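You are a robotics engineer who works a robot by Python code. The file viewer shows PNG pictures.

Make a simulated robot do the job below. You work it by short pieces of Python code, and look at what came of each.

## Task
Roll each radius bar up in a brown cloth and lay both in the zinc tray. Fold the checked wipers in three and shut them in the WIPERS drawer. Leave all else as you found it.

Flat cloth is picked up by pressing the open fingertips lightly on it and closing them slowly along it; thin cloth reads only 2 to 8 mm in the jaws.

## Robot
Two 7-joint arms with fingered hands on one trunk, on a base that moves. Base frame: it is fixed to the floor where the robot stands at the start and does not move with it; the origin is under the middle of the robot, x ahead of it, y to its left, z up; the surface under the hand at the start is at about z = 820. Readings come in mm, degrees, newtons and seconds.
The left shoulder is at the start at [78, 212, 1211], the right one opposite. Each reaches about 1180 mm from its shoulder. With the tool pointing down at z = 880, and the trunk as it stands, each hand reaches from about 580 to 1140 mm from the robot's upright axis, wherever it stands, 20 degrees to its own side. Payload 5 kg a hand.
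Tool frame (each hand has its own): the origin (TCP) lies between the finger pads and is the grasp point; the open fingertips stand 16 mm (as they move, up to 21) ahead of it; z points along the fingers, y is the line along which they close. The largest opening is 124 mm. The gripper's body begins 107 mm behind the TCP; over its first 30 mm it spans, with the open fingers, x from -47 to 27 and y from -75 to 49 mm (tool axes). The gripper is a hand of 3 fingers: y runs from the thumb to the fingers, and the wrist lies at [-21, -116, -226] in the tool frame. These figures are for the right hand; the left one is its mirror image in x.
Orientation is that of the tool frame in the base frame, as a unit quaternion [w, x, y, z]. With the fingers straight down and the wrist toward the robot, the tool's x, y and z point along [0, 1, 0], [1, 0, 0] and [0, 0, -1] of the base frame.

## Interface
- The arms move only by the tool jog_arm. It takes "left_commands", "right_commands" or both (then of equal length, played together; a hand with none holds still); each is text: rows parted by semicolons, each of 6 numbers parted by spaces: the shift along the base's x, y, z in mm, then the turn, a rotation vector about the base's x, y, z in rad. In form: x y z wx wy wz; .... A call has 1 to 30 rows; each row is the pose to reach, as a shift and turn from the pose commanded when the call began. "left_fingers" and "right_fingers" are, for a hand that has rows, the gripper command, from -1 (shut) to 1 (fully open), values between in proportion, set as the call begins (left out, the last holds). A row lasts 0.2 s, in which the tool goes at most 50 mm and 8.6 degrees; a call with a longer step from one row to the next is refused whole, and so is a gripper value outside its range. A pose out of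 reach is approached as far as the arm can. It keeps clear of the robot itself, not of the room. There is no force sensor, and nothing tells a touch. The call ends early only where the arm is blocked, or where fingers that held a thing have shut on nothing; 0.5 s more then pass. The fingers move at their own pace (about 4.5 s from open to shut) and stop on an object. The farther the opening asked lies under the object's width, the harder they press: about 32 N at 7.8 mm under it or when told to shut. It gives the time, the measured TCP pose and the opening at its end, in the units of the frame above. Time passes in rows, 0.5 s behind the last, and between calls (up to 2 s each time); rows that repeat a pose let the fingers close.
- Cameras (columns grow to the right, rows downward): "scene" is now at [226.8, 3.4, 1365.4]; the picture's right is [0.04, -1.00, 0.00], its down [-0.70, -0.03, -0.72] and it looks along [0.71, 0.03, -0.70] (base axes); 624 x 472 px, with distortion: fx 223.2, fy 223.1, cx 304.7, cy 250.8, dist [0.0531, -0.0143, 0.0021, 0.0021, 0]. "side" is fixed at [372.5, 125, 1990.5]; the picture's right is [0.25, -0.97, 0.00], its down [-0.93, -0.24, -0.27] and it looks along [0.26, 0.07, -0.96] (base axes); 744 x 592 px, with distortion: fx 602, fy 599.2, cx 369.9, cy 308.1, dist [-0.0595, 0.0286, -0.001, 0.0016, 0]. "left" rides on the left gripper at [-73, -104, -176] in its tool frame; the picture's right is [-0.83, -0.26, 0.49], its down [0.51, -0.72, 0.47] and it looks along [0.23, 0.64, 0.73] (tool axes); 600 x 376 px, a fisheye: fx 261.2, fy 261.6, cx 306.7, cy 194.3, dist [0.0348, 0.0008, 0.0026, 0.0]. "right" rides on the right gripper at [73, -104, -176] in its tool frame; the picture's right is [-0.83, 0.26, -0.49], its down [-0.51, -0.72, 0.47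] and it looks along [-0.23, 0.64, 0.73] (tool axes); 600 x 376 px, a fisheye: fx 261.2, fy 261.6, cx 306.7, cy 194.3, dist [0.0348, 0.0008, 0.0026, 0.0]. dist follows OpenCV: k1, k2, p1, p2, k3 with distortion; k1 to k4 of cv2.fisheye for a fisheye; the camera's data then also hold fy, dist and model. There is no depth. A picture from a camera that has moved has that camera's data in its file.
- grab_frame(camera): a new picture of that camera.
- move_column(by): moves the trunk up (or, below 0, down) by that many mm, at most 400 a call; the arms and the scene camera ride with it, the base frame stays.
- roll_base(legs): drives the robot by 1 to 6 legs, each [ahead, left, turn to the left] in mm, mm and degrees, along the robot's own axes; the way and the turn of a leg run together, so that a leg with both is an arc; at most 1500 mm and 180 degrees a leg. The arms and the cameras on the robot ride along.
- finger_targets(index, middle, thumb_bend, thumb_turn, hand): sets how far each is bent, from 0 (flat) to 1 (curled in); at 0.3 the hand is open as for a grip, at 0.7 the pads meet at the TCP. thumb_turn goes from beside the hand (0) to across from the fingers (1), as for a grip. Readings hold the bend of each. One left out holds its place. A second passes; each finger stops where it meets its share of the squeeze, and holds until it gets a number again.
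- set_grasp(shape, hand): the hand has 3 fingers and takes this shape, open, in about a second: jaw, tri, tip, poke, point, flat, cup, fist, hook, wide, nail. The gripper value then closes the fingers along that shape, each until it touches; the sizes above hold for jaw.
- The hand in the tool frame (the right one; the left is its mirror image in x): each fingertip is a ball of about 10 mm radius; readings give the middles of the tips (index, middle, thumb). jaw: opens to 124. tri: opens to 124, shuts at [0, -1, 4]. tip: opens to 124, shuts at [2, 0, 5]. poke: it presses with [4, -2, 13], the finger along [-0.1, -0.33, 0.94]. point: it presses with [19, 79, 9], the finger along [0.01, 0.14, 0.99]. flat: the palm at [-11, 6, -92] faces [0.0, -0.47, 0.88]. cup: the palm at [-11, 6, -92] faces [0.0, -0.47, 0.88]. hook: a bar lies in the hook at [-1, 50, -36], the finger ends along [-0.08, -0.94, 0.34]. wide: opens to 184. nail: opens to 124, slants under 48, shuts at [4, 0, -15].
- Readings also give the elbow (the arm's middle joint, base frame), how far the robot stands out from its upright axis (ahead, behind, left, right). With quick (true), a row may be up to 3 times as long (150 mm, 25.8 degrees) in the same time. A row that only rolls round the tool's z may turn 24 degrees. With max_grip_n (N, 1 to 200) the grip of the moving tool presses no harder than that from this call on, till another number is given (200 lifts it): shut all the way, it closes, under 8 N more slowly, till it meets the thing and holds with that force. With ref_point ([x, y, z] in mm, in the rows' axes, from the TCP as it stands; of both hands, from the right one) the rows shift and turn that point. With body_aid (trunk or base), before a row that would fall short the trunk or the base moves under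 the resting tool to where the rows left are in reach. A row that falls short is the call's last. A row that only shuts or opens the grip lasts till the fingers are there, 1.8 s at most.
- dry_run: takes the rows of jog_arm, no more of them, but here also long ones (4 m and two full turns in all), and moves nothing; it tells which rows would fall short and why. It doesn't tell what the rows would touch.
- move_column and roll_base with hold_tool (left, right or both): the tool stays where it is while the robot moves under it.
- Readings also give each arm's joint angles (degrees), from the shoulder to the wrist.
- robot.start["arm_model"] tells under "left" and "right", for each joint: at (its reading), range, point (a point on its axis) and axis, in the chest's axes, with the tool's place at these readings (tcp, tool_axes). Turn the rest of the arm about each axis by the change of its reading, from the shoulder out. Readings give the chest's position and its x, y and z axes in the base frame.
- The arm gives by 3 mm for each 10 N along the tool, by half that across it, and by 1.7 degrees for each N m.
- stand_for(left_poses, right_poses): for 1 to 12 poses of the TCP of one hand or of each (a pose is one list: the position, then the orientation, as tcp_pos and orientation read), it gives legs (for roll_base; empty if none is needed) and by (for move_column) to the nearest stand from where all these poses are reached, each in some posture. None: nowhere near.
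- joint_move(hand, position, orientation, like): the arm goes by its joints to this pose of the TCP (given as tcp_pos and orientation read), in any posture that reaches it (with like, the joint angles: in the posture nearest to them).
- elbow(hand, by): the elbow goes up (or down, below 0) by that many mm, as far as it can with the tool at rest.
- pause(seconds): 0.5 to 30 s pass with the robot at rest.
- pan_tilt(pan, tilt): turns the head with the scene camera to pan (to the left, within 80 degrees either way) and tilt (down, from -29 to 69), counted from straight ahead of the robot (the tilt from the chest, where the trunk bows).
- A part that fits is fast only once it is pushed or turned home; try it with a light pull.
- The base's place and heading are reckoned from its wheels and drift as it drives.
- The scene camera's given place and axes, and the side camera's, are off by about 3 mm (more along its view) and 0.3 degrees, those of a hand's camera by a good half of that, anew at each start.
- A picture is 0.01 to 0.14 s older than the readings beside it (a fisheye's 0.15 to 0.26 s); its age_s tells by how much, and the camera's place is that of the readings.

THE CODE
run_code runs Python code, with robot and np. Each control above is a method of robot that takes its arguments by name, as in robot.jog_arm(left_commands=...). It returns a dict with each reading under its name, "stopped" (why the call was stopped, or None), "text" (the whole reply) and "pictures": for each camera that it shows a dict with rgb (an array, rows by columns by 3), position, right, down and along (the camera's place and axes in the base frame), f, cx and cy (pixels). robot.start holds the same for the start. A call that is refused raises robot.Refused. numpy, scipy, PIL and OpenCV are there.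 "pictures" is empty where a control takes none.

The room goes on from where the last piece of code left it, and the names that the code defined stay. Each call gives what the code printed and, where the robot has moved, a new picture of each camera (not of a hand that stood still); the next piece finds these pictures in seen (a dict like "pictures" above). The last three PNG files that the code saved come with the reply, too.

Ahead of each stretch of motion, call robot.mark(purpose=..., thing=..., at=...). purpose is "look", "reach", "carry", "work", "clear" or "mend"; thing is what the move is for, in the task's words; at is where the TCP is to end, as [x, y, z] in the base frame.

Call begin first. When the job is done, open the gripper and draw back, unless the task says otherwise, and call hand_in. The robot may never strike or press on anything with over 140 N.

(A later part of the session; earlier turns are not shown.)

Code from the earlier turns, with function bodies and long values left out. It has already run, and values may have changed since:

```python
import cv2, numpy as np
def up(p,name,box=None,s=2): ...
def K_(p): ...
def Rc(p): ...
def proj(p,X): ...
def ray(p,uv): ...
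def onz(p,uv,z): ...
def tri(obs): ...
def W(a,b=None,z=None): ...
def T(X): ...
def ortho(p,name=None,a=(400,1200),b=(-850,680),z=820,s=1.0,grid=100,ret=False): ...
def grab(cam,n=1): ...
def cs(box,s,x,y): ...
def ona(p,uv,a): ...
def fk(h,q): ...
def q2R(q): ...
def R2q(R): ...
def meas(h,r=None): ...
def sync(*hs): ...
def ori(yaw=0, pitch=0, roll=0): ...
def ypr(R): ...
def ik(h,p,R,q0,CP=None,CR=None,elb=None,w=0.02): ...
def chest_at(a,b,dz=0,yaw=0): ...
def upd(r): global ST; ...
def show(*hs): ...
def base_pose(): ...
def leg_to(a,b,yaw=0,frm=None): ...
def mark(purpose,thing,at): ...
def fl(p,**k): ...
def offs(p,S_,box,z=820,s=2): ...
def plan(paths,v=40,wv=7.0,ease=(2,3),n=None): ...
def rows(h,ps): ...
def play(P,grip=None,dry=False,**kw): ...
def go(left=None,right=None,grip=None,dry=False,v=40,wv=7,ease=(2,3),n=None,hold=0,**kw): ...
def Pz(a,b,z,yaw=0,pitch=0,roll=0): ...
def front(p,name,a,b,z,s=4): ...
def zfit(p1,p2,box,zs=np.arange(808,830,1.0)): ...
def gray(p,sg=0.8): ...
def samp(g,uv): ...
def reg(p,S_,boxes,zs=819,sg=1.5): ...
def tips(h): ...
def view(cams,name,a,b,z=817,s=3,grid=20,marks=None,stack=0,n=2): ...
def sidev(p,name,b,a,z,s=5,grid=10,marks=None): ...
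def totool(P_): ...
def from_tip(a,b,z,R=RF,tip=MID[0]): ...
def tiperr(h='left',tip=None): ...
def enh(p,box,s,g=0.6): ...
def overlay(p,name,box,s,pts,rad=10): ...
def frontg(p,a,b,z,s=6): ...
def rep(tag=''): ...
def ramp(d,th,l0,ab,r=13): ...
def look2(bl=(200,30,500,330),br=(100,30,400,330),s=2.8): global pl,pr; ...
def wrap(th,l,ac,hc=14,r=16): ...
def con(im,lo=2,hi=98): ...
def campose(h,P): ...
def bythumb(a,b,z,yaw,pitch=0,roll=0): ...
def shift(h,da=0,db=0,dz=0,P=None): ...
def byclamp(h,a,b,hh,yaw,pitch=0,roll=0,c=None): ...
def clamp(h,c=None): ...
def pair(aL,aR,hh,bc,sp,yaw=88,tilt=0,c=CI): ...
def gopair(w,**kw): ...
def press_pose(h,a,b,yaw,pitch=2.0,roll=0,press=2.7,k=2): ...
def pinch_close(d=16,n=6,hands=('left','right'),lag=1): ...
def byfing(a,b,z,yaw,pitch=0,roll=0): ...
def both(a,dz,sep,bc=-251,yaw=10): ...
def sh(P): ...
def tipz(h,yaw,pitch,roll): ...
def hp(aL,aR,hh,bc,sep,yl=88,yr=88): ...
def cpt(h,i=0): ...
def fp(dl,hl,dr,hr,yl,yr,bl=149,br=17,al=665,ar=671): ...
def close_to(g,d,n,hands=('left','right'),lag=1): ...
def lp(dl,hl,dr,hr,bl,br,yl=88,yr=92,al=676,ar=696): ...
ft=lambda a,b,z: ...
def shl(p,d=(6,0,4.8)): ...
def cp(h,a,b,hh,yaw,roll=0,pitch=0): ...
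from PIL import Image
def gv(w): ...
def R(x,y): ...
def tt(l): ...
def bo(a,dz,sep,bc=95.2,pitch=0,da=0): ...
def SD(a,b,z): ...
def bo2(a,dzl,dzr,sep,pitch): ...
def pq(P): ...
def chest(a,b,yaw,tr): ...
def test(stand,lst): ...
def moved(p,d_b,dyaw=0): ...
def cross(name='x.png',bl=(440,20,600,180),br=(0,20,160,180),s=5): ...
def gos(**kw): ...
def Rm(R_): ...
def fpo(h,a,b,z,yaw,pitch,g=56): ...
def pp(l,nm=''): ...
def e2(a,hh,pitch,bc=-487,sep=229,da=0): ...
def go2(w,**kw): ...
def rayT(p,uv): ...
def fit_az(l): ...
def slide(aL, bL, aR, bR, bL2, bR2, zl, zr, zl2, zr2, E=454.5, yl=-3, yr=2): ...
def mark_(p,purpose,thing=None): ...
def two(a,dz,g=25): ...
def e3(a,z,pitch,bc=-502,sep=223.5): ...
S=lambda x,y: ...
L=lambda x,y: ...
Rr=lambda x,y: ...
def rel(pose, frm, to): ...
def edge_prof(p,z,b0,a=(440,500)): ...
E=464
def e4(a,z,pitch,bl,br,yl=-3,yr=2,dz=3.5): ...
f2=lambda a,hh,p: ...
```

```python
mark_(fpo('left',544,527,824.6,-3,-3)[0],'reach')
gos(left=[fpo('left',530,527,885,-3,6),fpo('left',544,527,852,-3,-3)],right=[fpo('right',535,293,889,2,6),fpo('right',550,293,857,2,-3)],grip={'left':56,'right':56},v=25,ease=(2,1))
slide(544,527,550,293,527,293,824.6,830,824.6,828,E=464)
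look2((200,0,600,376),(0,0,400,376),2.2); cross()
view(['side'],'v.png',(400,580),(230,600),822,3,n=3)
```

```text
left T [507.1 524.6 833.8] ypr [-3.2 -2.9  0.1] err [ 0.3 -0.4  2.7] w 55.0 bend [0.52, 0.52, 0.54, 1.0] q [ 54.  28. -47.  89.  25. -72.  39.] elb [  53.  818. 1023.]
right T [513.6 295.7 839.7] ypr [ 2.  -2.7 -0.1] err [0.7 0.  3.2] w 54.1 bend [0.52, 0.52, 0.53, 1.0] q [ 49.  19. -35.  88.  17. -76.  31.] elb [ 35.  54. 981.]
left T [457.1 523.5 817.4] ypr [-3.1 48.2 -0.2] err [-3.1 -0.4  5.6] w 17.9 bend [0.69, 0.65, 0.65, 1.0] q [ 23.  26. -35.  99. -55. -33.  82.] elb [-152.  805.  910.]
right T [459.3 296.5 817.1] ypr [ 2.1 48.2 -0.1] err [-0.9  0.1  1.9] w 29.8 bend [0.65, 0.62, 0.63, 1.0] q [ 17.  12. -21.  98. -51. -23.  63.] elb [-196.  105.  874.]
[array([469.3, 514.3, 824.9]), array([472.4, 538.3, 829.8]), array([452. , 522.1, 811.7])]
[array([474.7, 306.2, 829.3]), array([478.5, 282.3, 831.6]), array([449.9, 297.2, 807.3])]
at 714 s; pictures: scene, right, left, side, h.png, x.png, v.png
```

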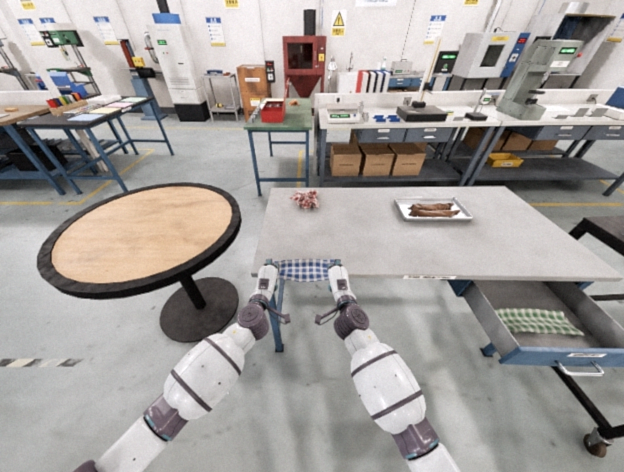

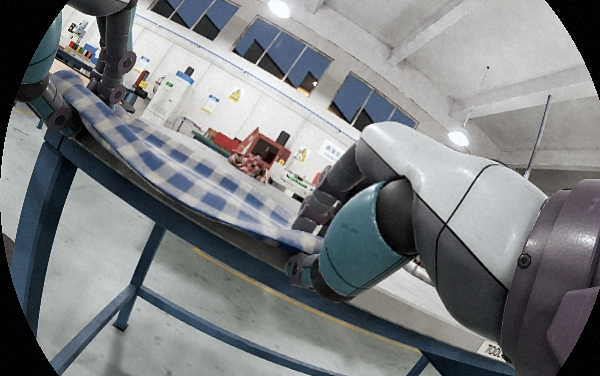

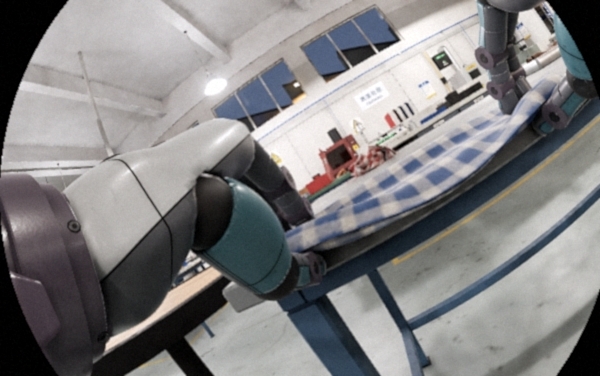

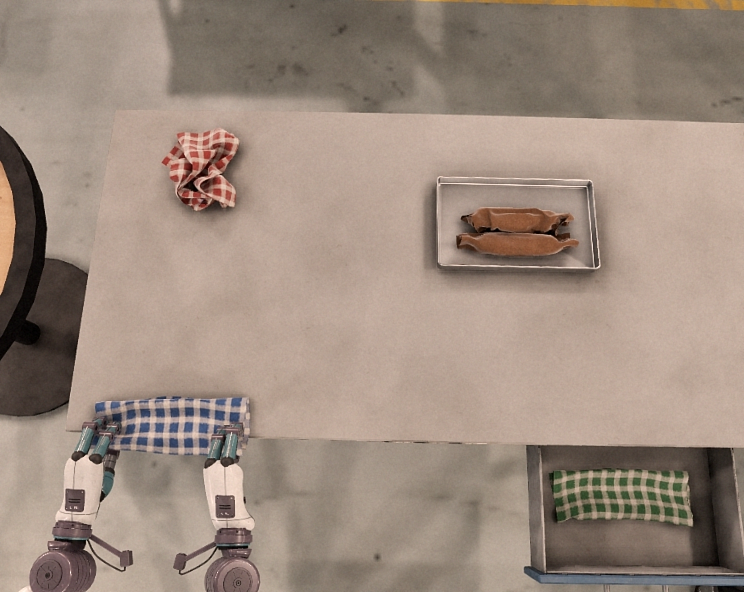

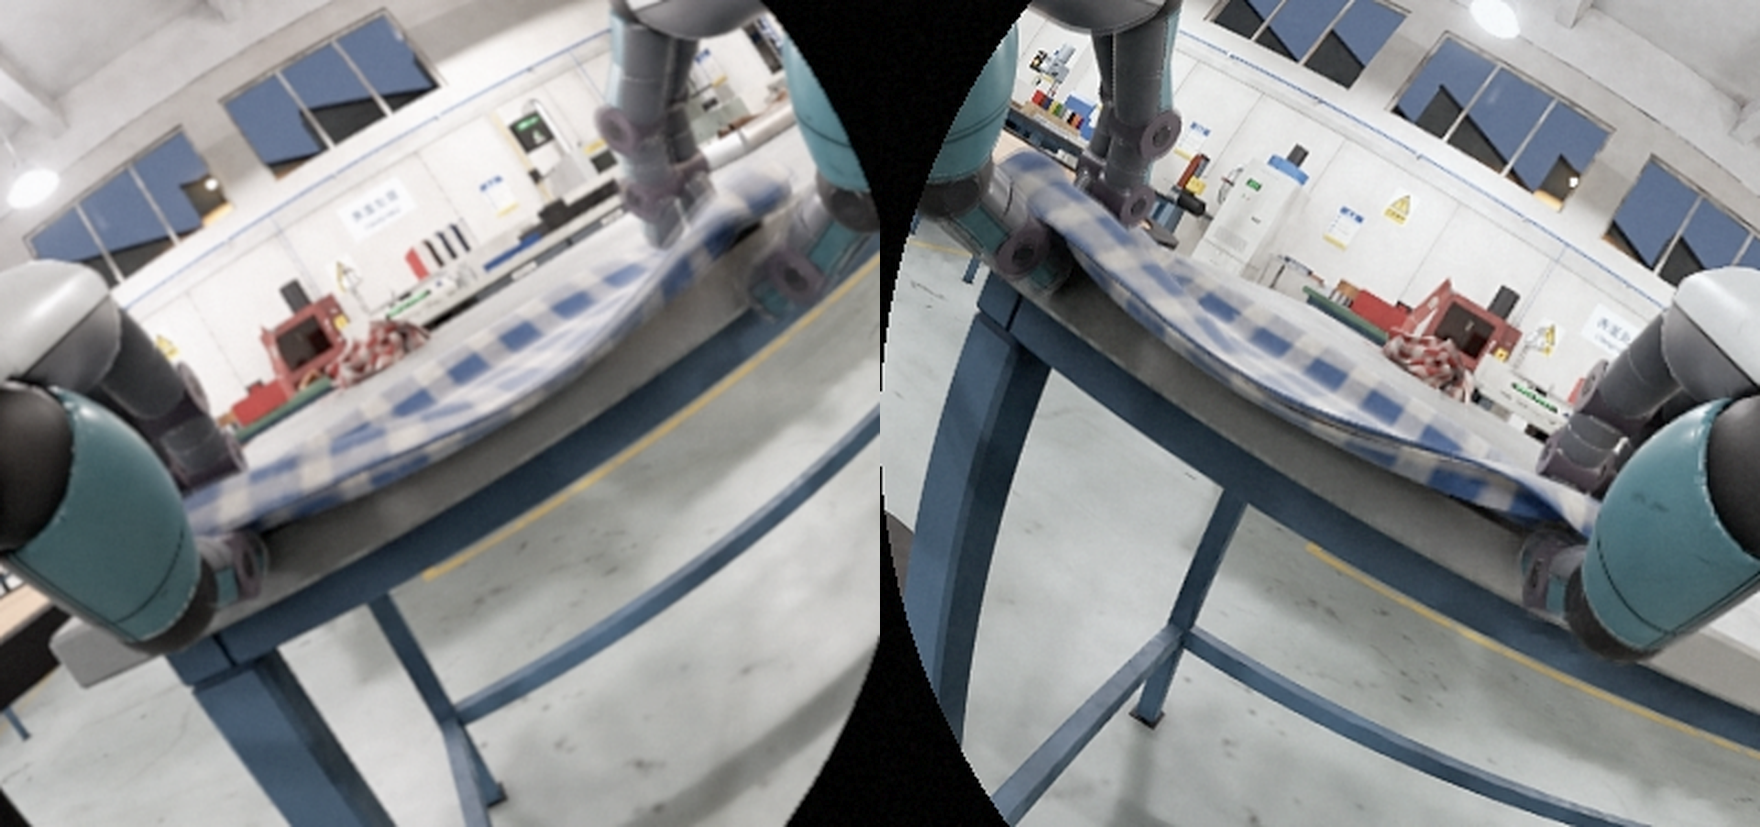

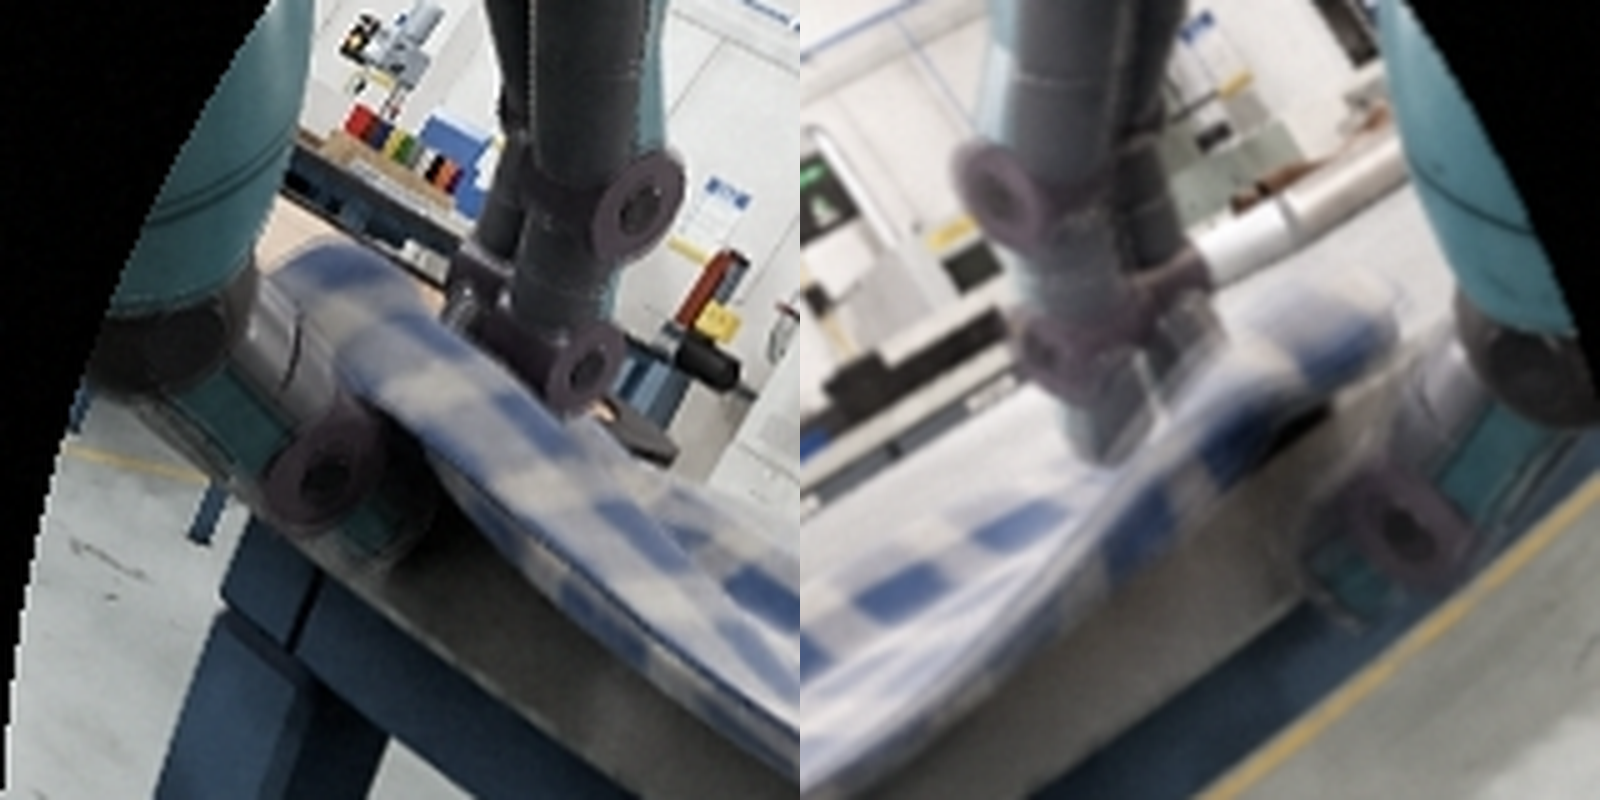

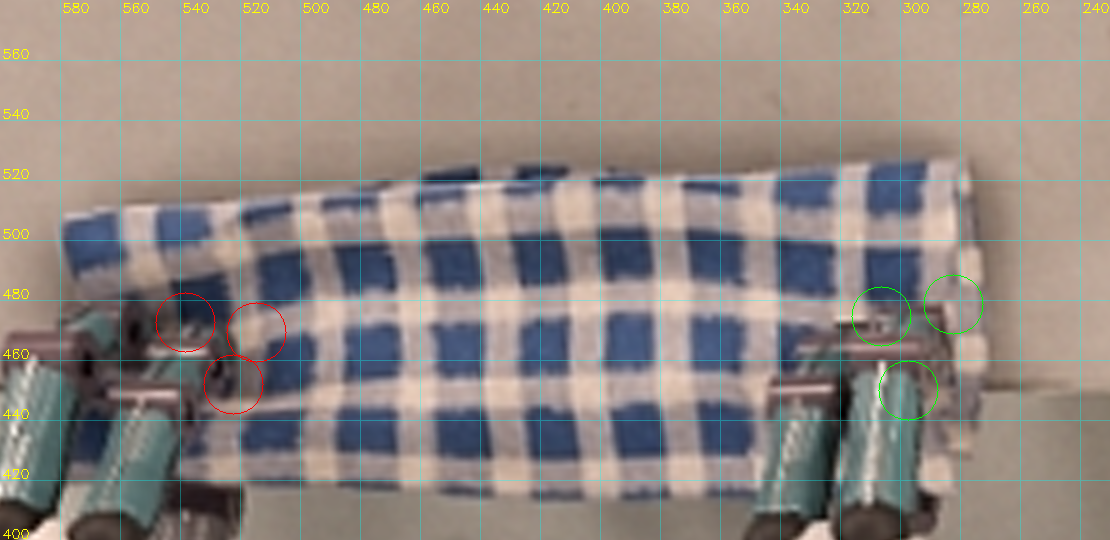

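```python
look2((200,0,600,376),(0,0,400,376),2.2); cross()
r=robot.grab_frame(camera='left'); print({k:r[k] for k in r if k not in('pictures','text')})
```

```text
{'stopped': None, 'taken': ''}
at 714 s; pictures: h.png, x.png
```

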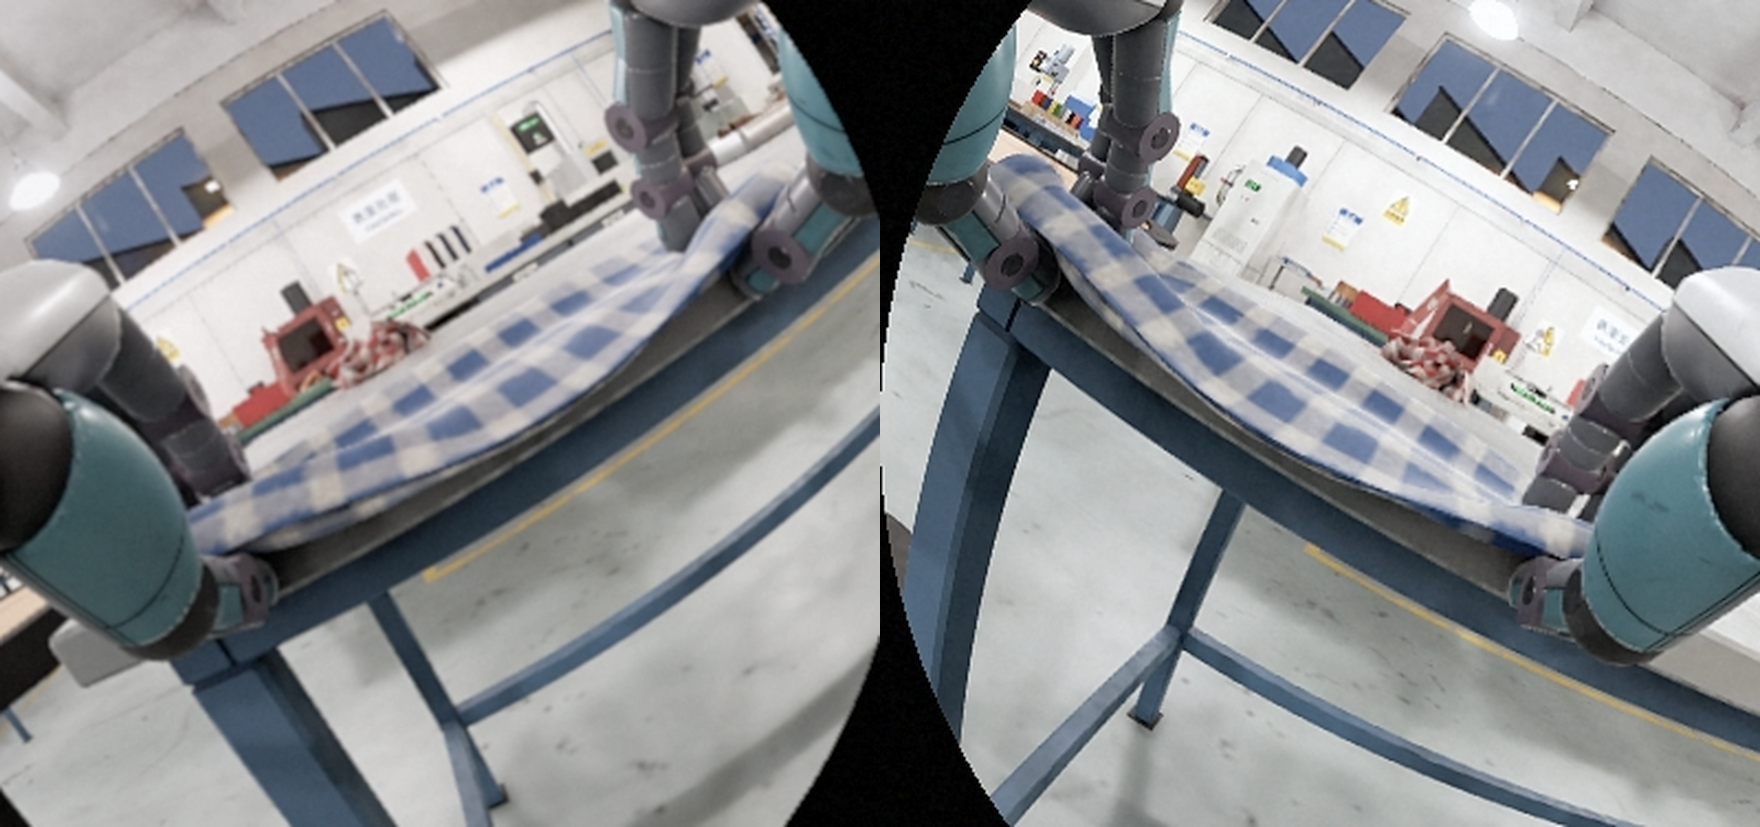

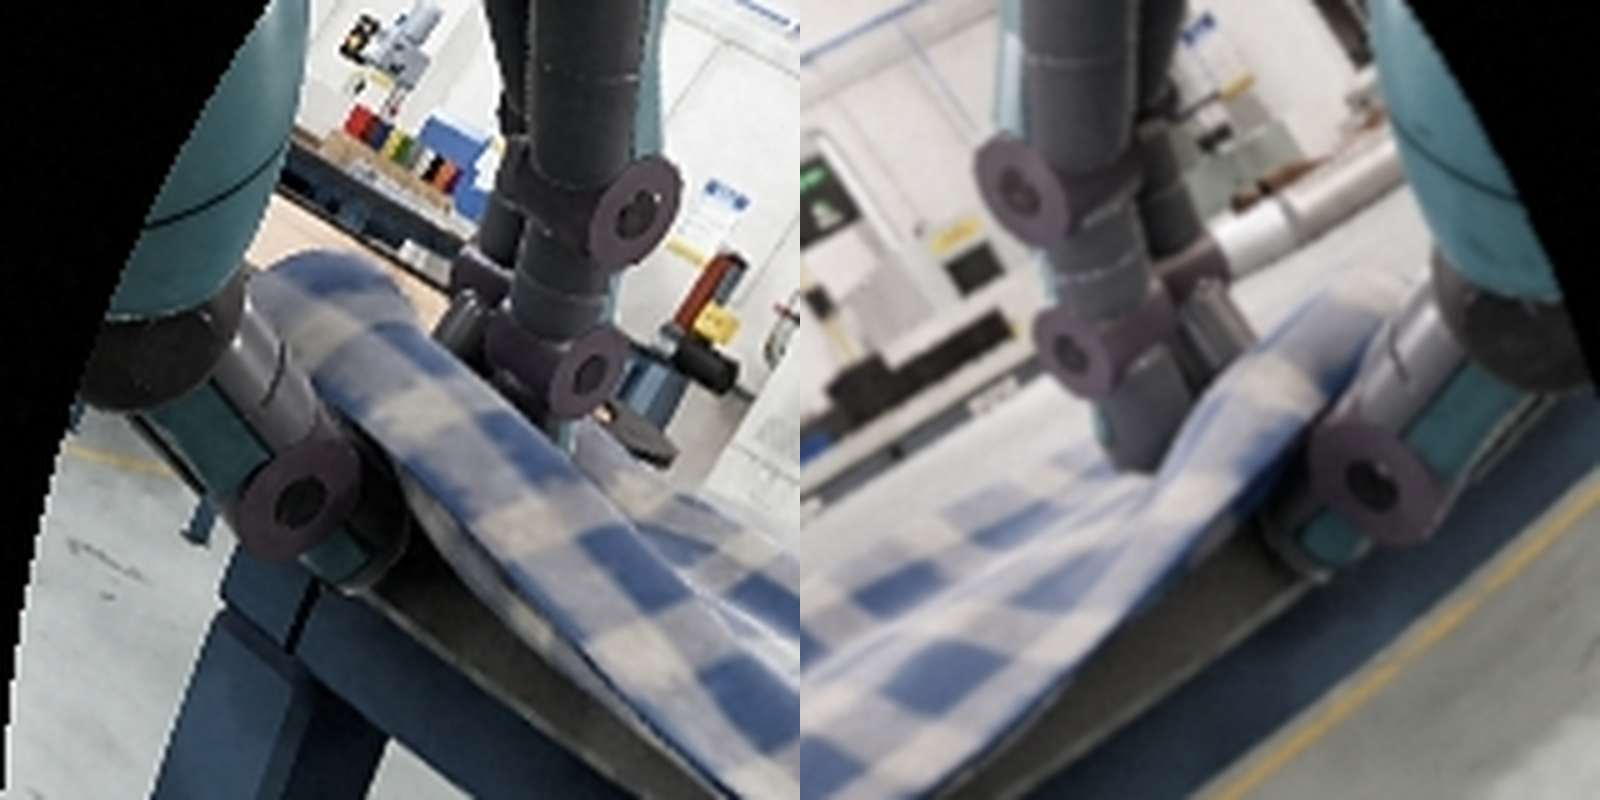

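```python
mark_(e4(E-13,822,48,524,296.5)[0][0],'reach')
go2([e4(E-9,817,48,524,296.5),e4(E-13,823,48,524,296.5)],grip={'left':-1,'right':-1},n=5,hold=2,ease=(1,1))
show()
mark_(e4(E-24,852,44,524,296.5)[0][0],'carry')
go2([e4(E-22,852,44,524,296.5)],v=15,ease=(2,2))
show()
look2((200,0,600,376),(0,0,400,376),2.2); cross()
view(['side'],'v.png',(380,560),(230,600),830,3,n=3)
```

```text
left T [451.  524.1 823.9] ypr [-3.1 48.  -0.1] err [-0.   0.1  0.9] w 4.5 bend [0.7, 0.7, 0.69, 1.0] q [ 22.  26. -35. 101. -54. -34.  80.] elb [-157.  810.  912.]
right T [451.1 296.7 826.7] ypr [ 2.  48.3 -0.1] err [0.1 0.2 0.2] w 8.3 bend [0.7, 0.69, 0.69, 1.0] q [ 16.  14. -23. 100. -50. -25.  63.] elb [-201.   94.  876.]
left T [442.3 523.7 851.7] ypr [-2.9 44.2 -0.1] err [ 0.3 -0.3 -0.3] w 0.0 bend [0.69, 0.71, 0.71, 1.0] q [ 25.  30. -38. 106. -41. -41.  72.] elb [-140.  837.  928.]
right T [442.  297.5 855.3] ypr [ 1.7 44.1  0. ] err [-0.   1.  -0.2] w 2.6 bend [0.69, 0.71, 0.71, 1.0] q [ 19.  19. -27. 106. -38. -34.  56.] elb [-183.   57.  888.]
at 719 s; pictures: scene, right, left, side, h.png, x.png, v.png
```

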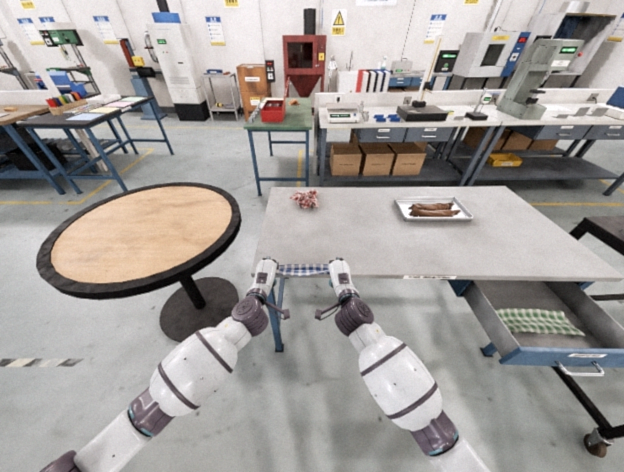

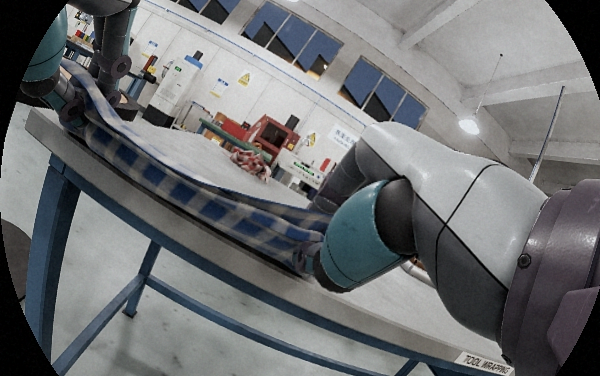

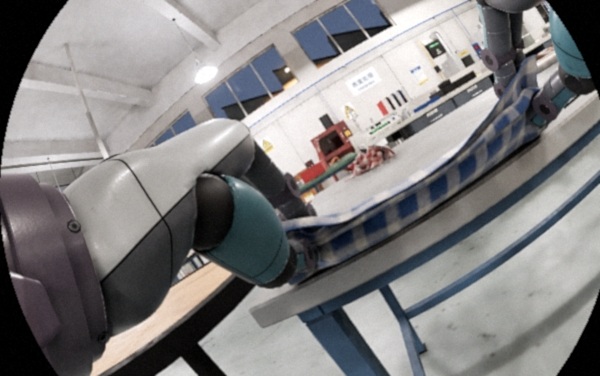

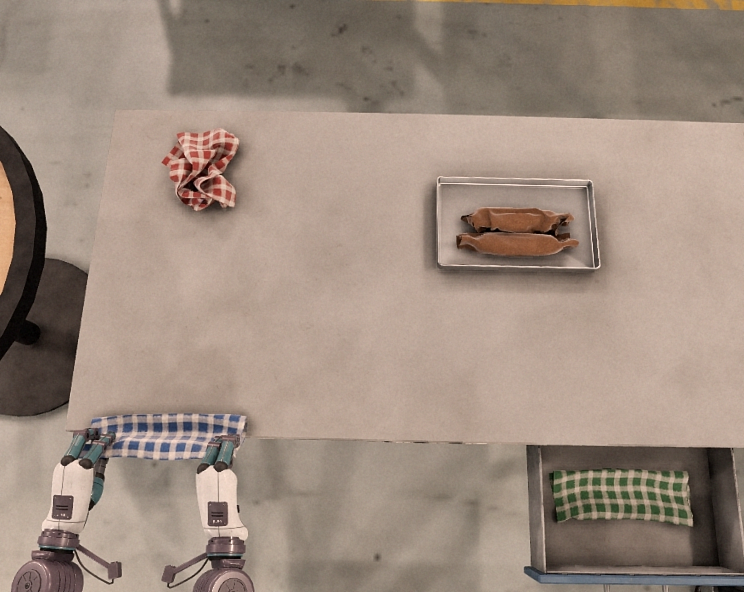

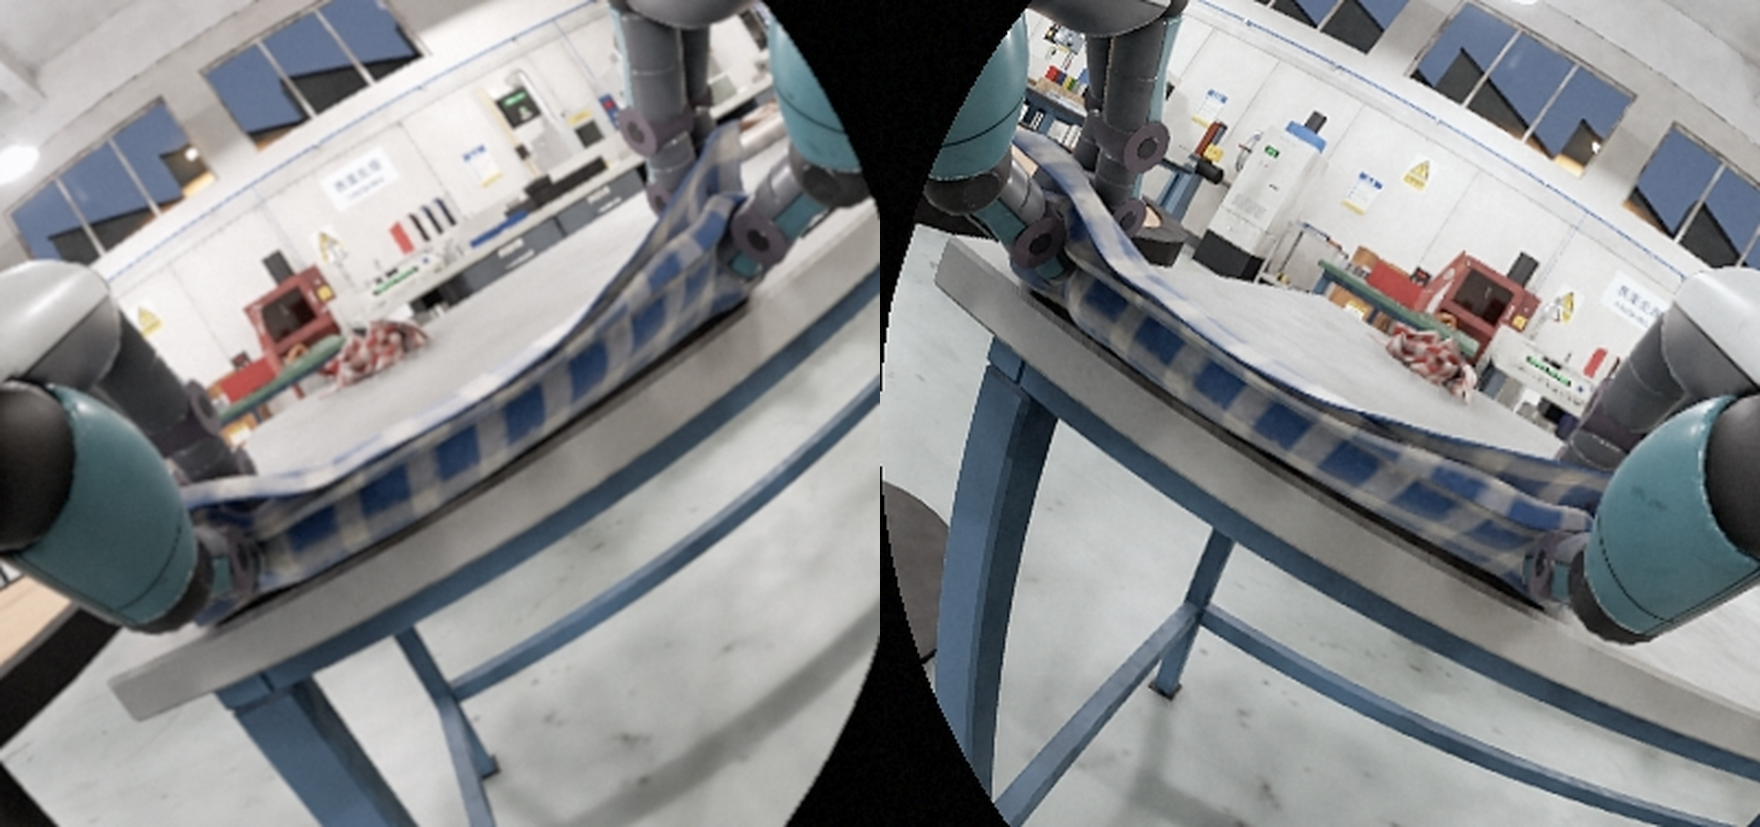

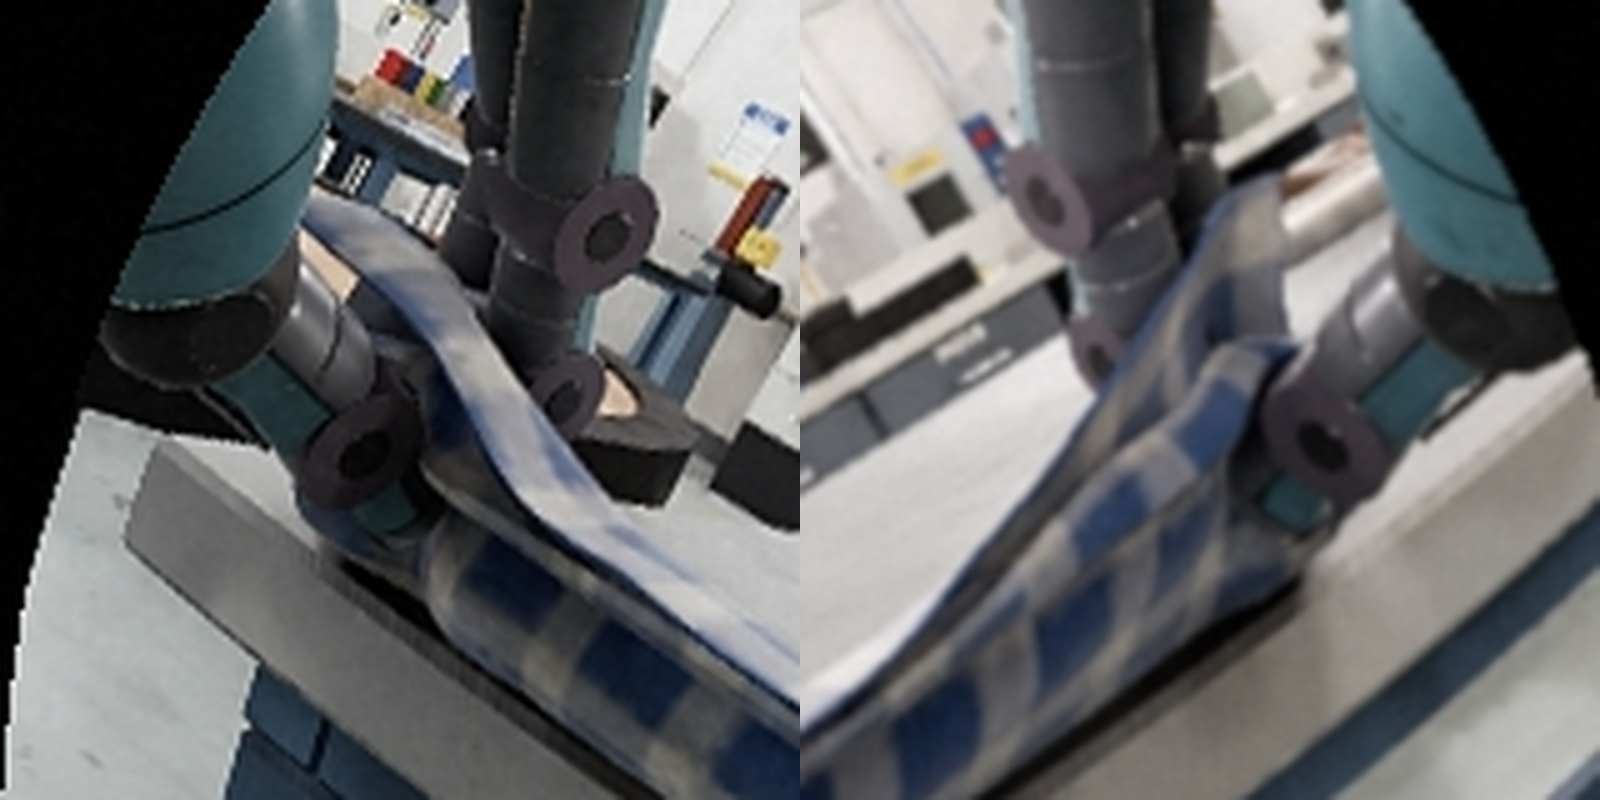

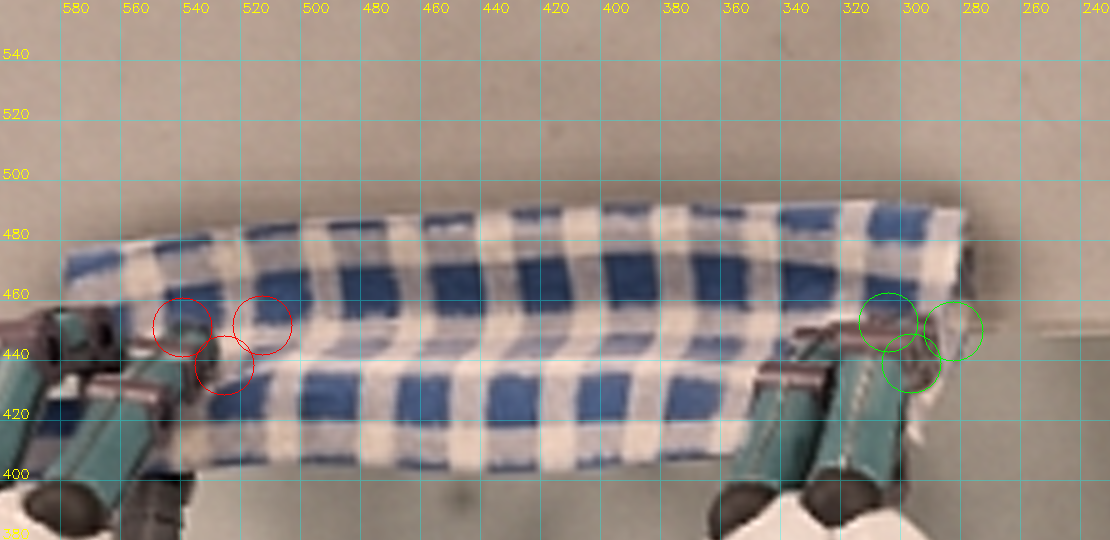

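```python
mark_(e3(350,676,24)[0][0],'carry')
go2([e4(420,872,40,524,296.5),e4(392,880,34,524,296.5)],v=16,wv=4,ease=(2,3))
show()
r=upd(robot.roll_base(legs=[leg_to(-279,-505,0)])); sync(); print(base_pose())
show()
pl=grab('left',3);pr=grab('right',3)
Image.fromarray(np.concatenate([enh(pl,(220,40,600,376),2.6,.6),enh(pr,(0,40,380,376),2.6,.6)],1)).save('h.png')
```

```text
left T [391.9 523.6 880.5] ypr [-2.8 34.1  0. ] err [-0.1 -0.4  0.5] w 0.0 bend [0.69, 0.71, 0.71, 1.0] q [ 26.  35. -40. 118. -23. -54.  61.] elb [-134.  874.  952.]
right T [391.9 296.7 883.4] ypr [ 1.8 34.   0.2] err [-0.1  0.2 -0.1] w 2.6 bend [0.69, 0.71, 0.71, 1.0] q [ 20.  25. -31. 117. -22. -51.  48.] elb [-175.   10.  906.]
(np.float64(-275.0193783863582), np.float64(-491.5320350821308), -0.3000000000000007)
left T [ 393.6 -376.3  880.4] ypr [-2.7 34.   0.1] err [0. 0. 0.] w 0.0 bend [0.69, 0.71, 0.71, 1.0] q [ 26.  35. -40. 117. -23. -54.  61.] elb [-132.  -26.  952.]
right T [ 394.  -603.1  882.8] ypr [ 1.9 34.   0.2] err [0. 0. 0.] w 2.6 bend [0.69, 0.71, 0.71, 1.0] q [ 20.  25. -31. 117. -22. -51.  48.] elb [-173. -890.  906.]
at 729 s; pictures: scene, right, left, side, h.png
```

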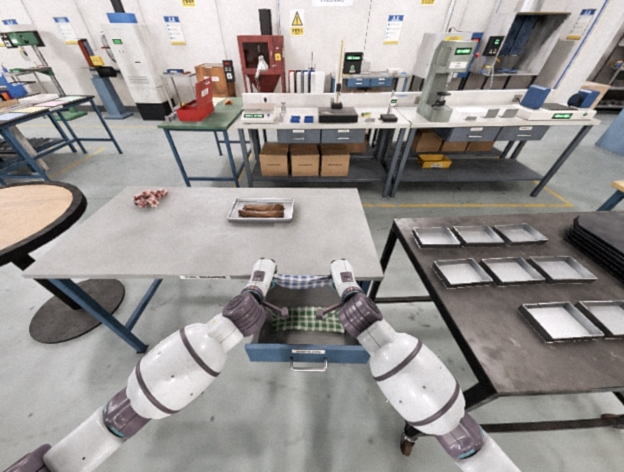

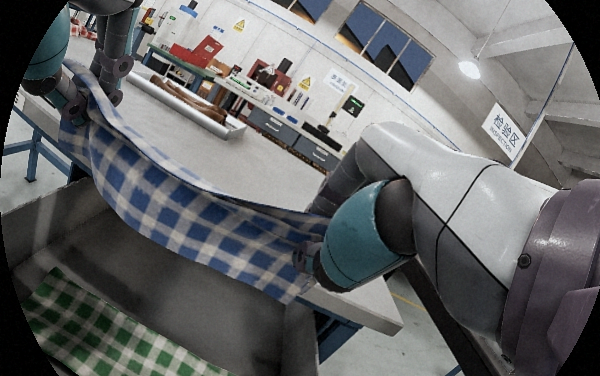

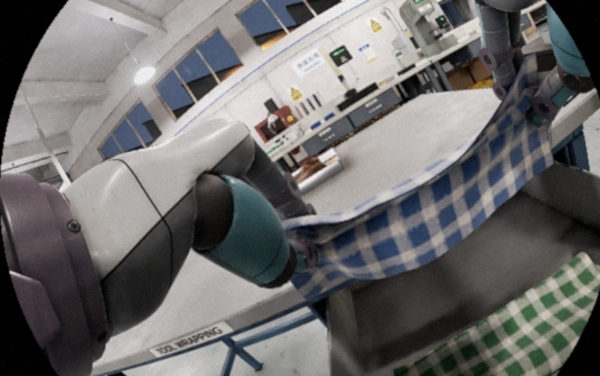

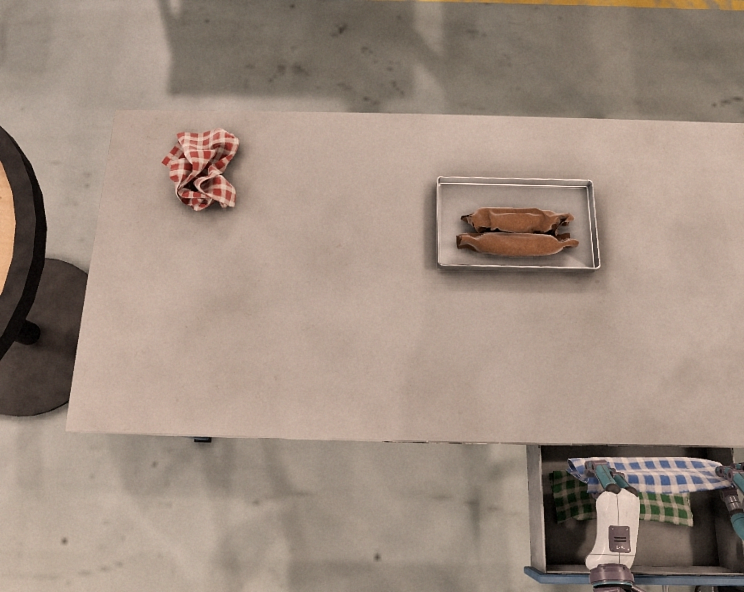

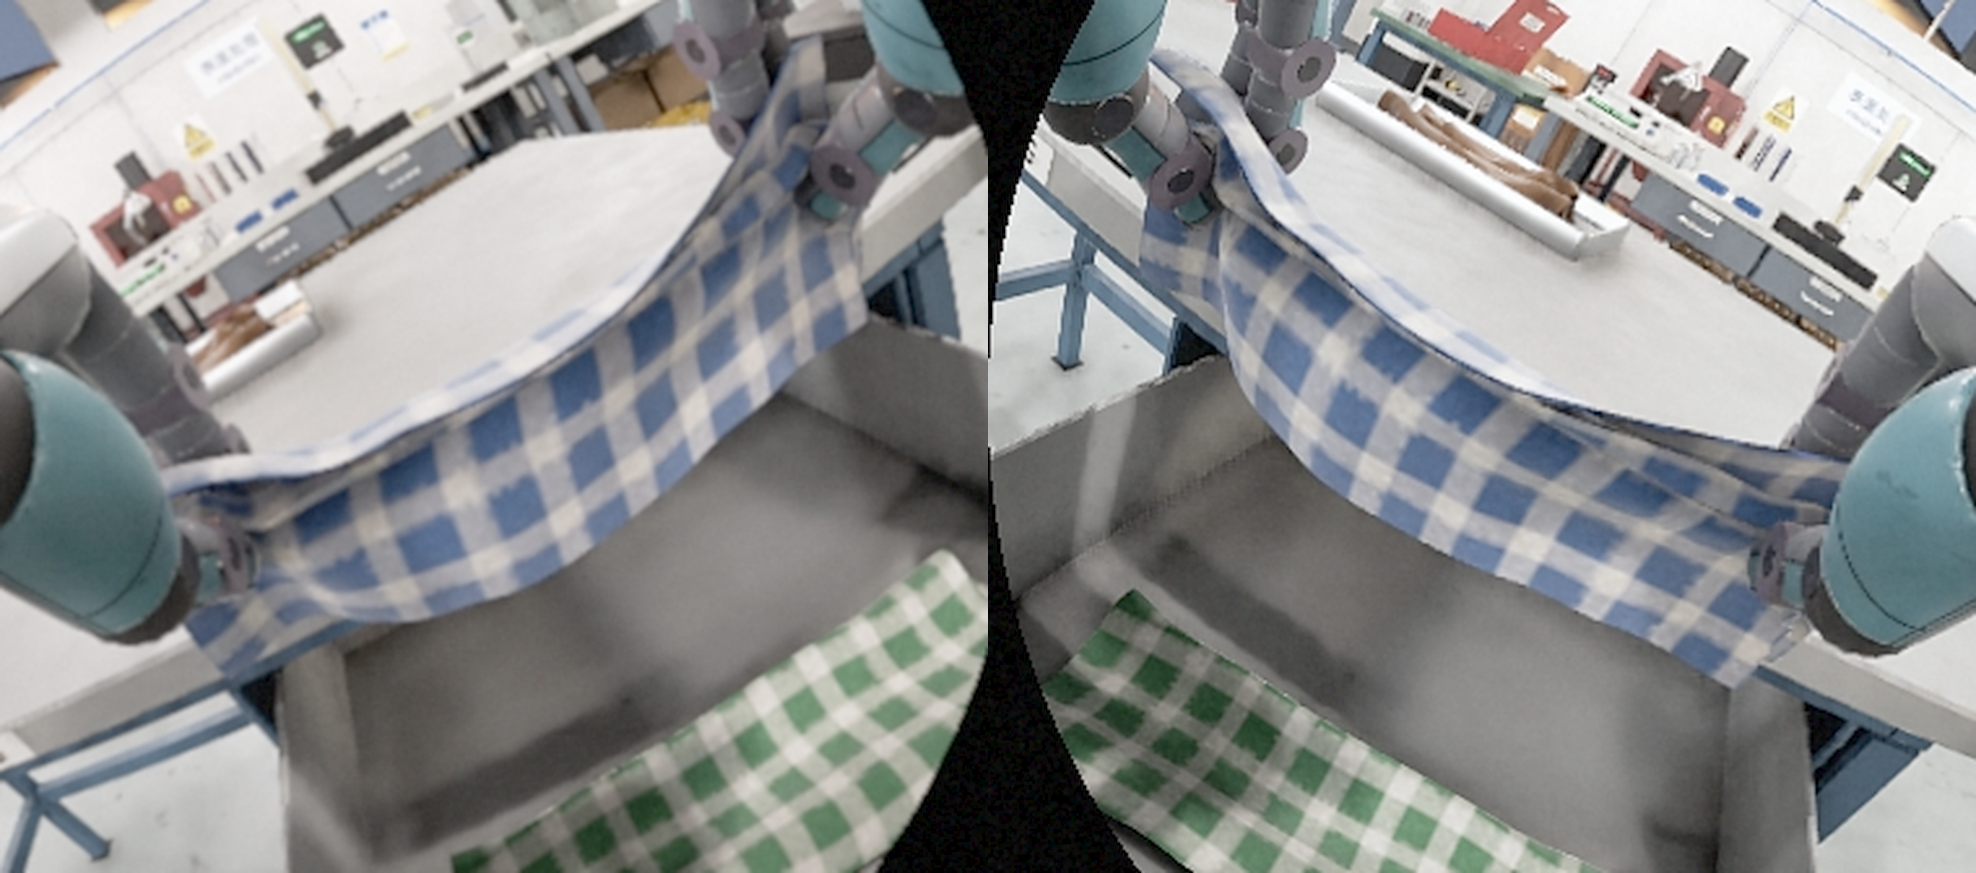

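```python
L=lambda x,y:(220+x/2.6-.3,40+y/2.6-.3); Rr=lambda x,y:((x-988)/2.6-.3,40+y/2.6-.3)
ps=grab('side',3); pc=grab('scene',3)
print('green FL right cam',T(onz(pr,Rr(1133,592),652))[0].round(1),' FR left cam',T(onz(pl,L(945,550),648))[0].round(1))
print('side',T(onz(ps,(520+168/5-.4,440+155/5-.4),648))[0].round(1),T(onz(ps,(520+842/5-.4,440+155/5-.4),648))[0].round(1))
for nm,l,r_ in [('LL',L(228,680),Rr(1142,283)),('LR',L(866,322),Rr(1735,688))]:
    X,e=tri([(pl,l),(pr,r_)]); print(nm,T(X).round(1),e)
im1,_=ortho(pl,a=(400,520),b=(-800,-150),z=817.5,s=2.5,grid=20,ret=True);im2,_=ortho(pr,a=(400,520),b=(-800,-150),z=822.3,s=2.5,grid=20,ret=True)
im3,_=ortho(pc,a=(400,520),b=(-800,-150),z=820,s=2.5,grid=20,ret=True)
Image.fromarray(np.vstack([im1,im2,im3])).save('v.png')
```

```text
green FL right cam [ 411.5 -357.5  652. ]  FR left cam [ 399.5 -663.8  648. ]
side [ 403.4 -359.3  648. ] [ 407.9 -656.5  648. ]
LL [ 416.8 -332.2  815. ] [array([-0.2, -0.4]), array([-0.2,  0.3])]
LR [ 401.2 -625.   810.7] [array([-1.8, -2.7]), array([-1.6,  2.9])]
at 729 s; pictures: v.png
```

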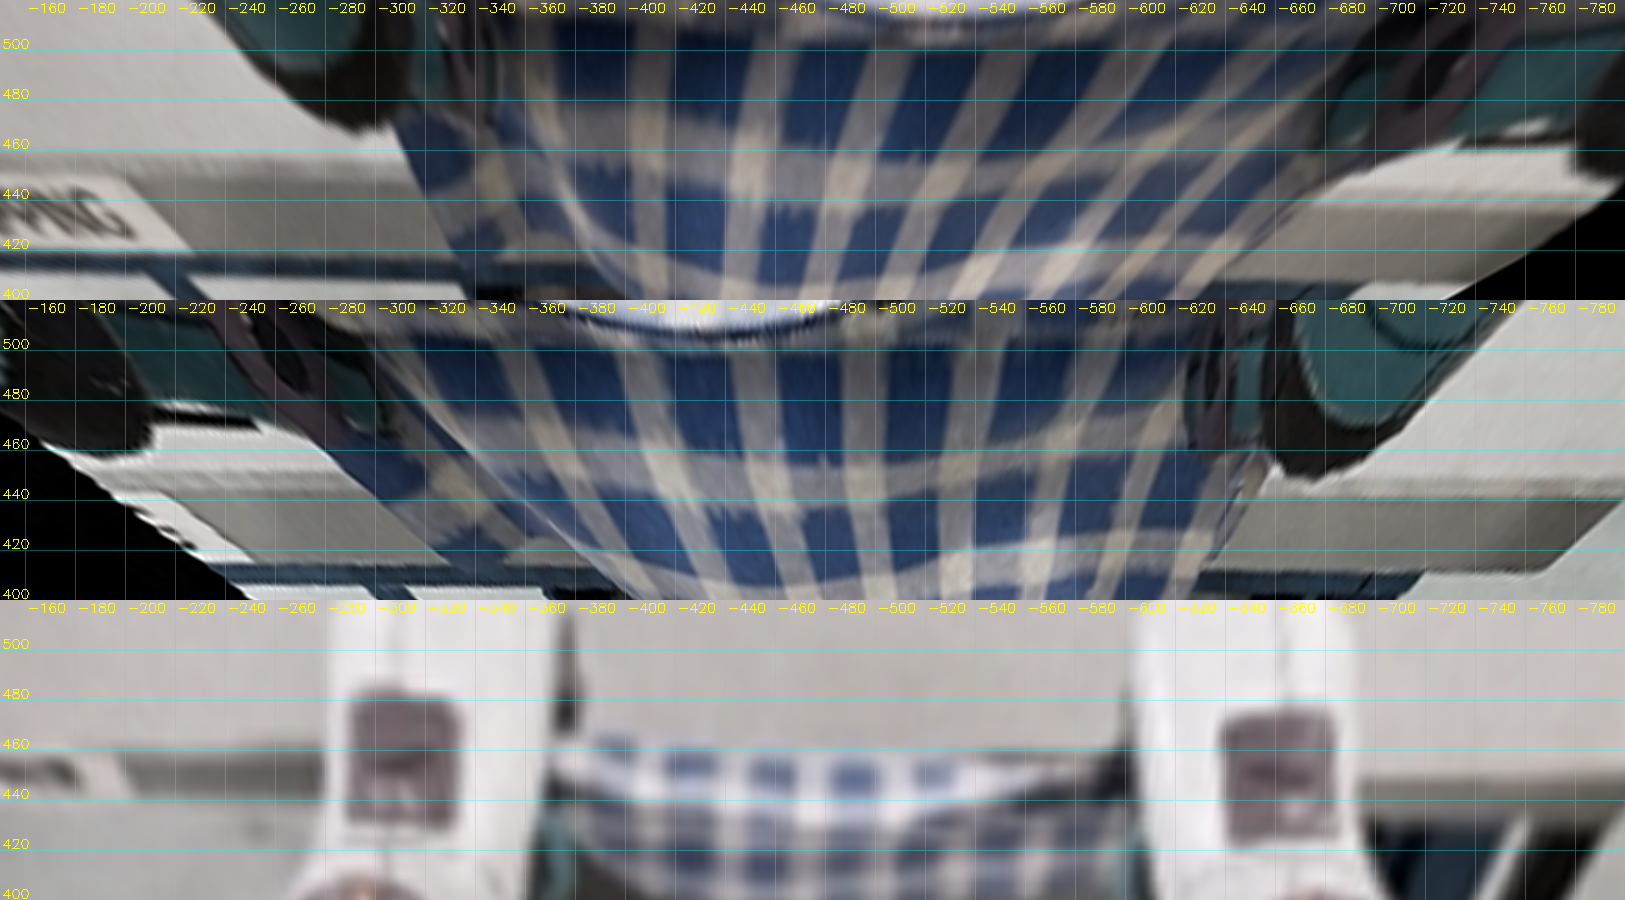

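```python
def e5(a,z,pitch,bc=-512,sep=227,sk=2.3,dy=-1): return Pz(a+sk,bc+sep/2,z-2,-3+dy,pitch,0),Pz(a-sk,bc-sep/2,z+2,2+dy,pitch,0)
mark_(e5(349,683,24)[0][0],'carry')
go2([e5(388,810,36,-508),e5(390,765,37),e5(399,740,38)],v=22,wv=4,ease=(2,2))
show()
pl=grab('left',3);pr=grab('right',3)
Image.fromarray(np.concatenate([enh(pl,(220,40,600,376),2.6,.55),enh(pr,(0,40,380,376),2.6,.55)],1)).save('h.png')
```

```text
left T [ 401.3 -397.9  737.4] ypr [-3.9 37.8  0.1] err [-0.   0.6 -0.6] w 0.0 bend [0.69, 0.71, 0.71, 1.0] q [ 20.  26. -40.  99. -46. -37.  76.] elb [-173.  -92.  908.]
right T [ 396.2 -624.3  742.5] ypr [ 1.2 37.9  0.2] err [-0.5  1.2  0.5] w 2.6 bend [0.69, 0.71, 0.71, 1.0] q [ 12.  18. -25. 100. -42. -29.  61.] elb [-233. -839.  883.]
at 732 s; pictures: scene, right, left, side, h.png
```

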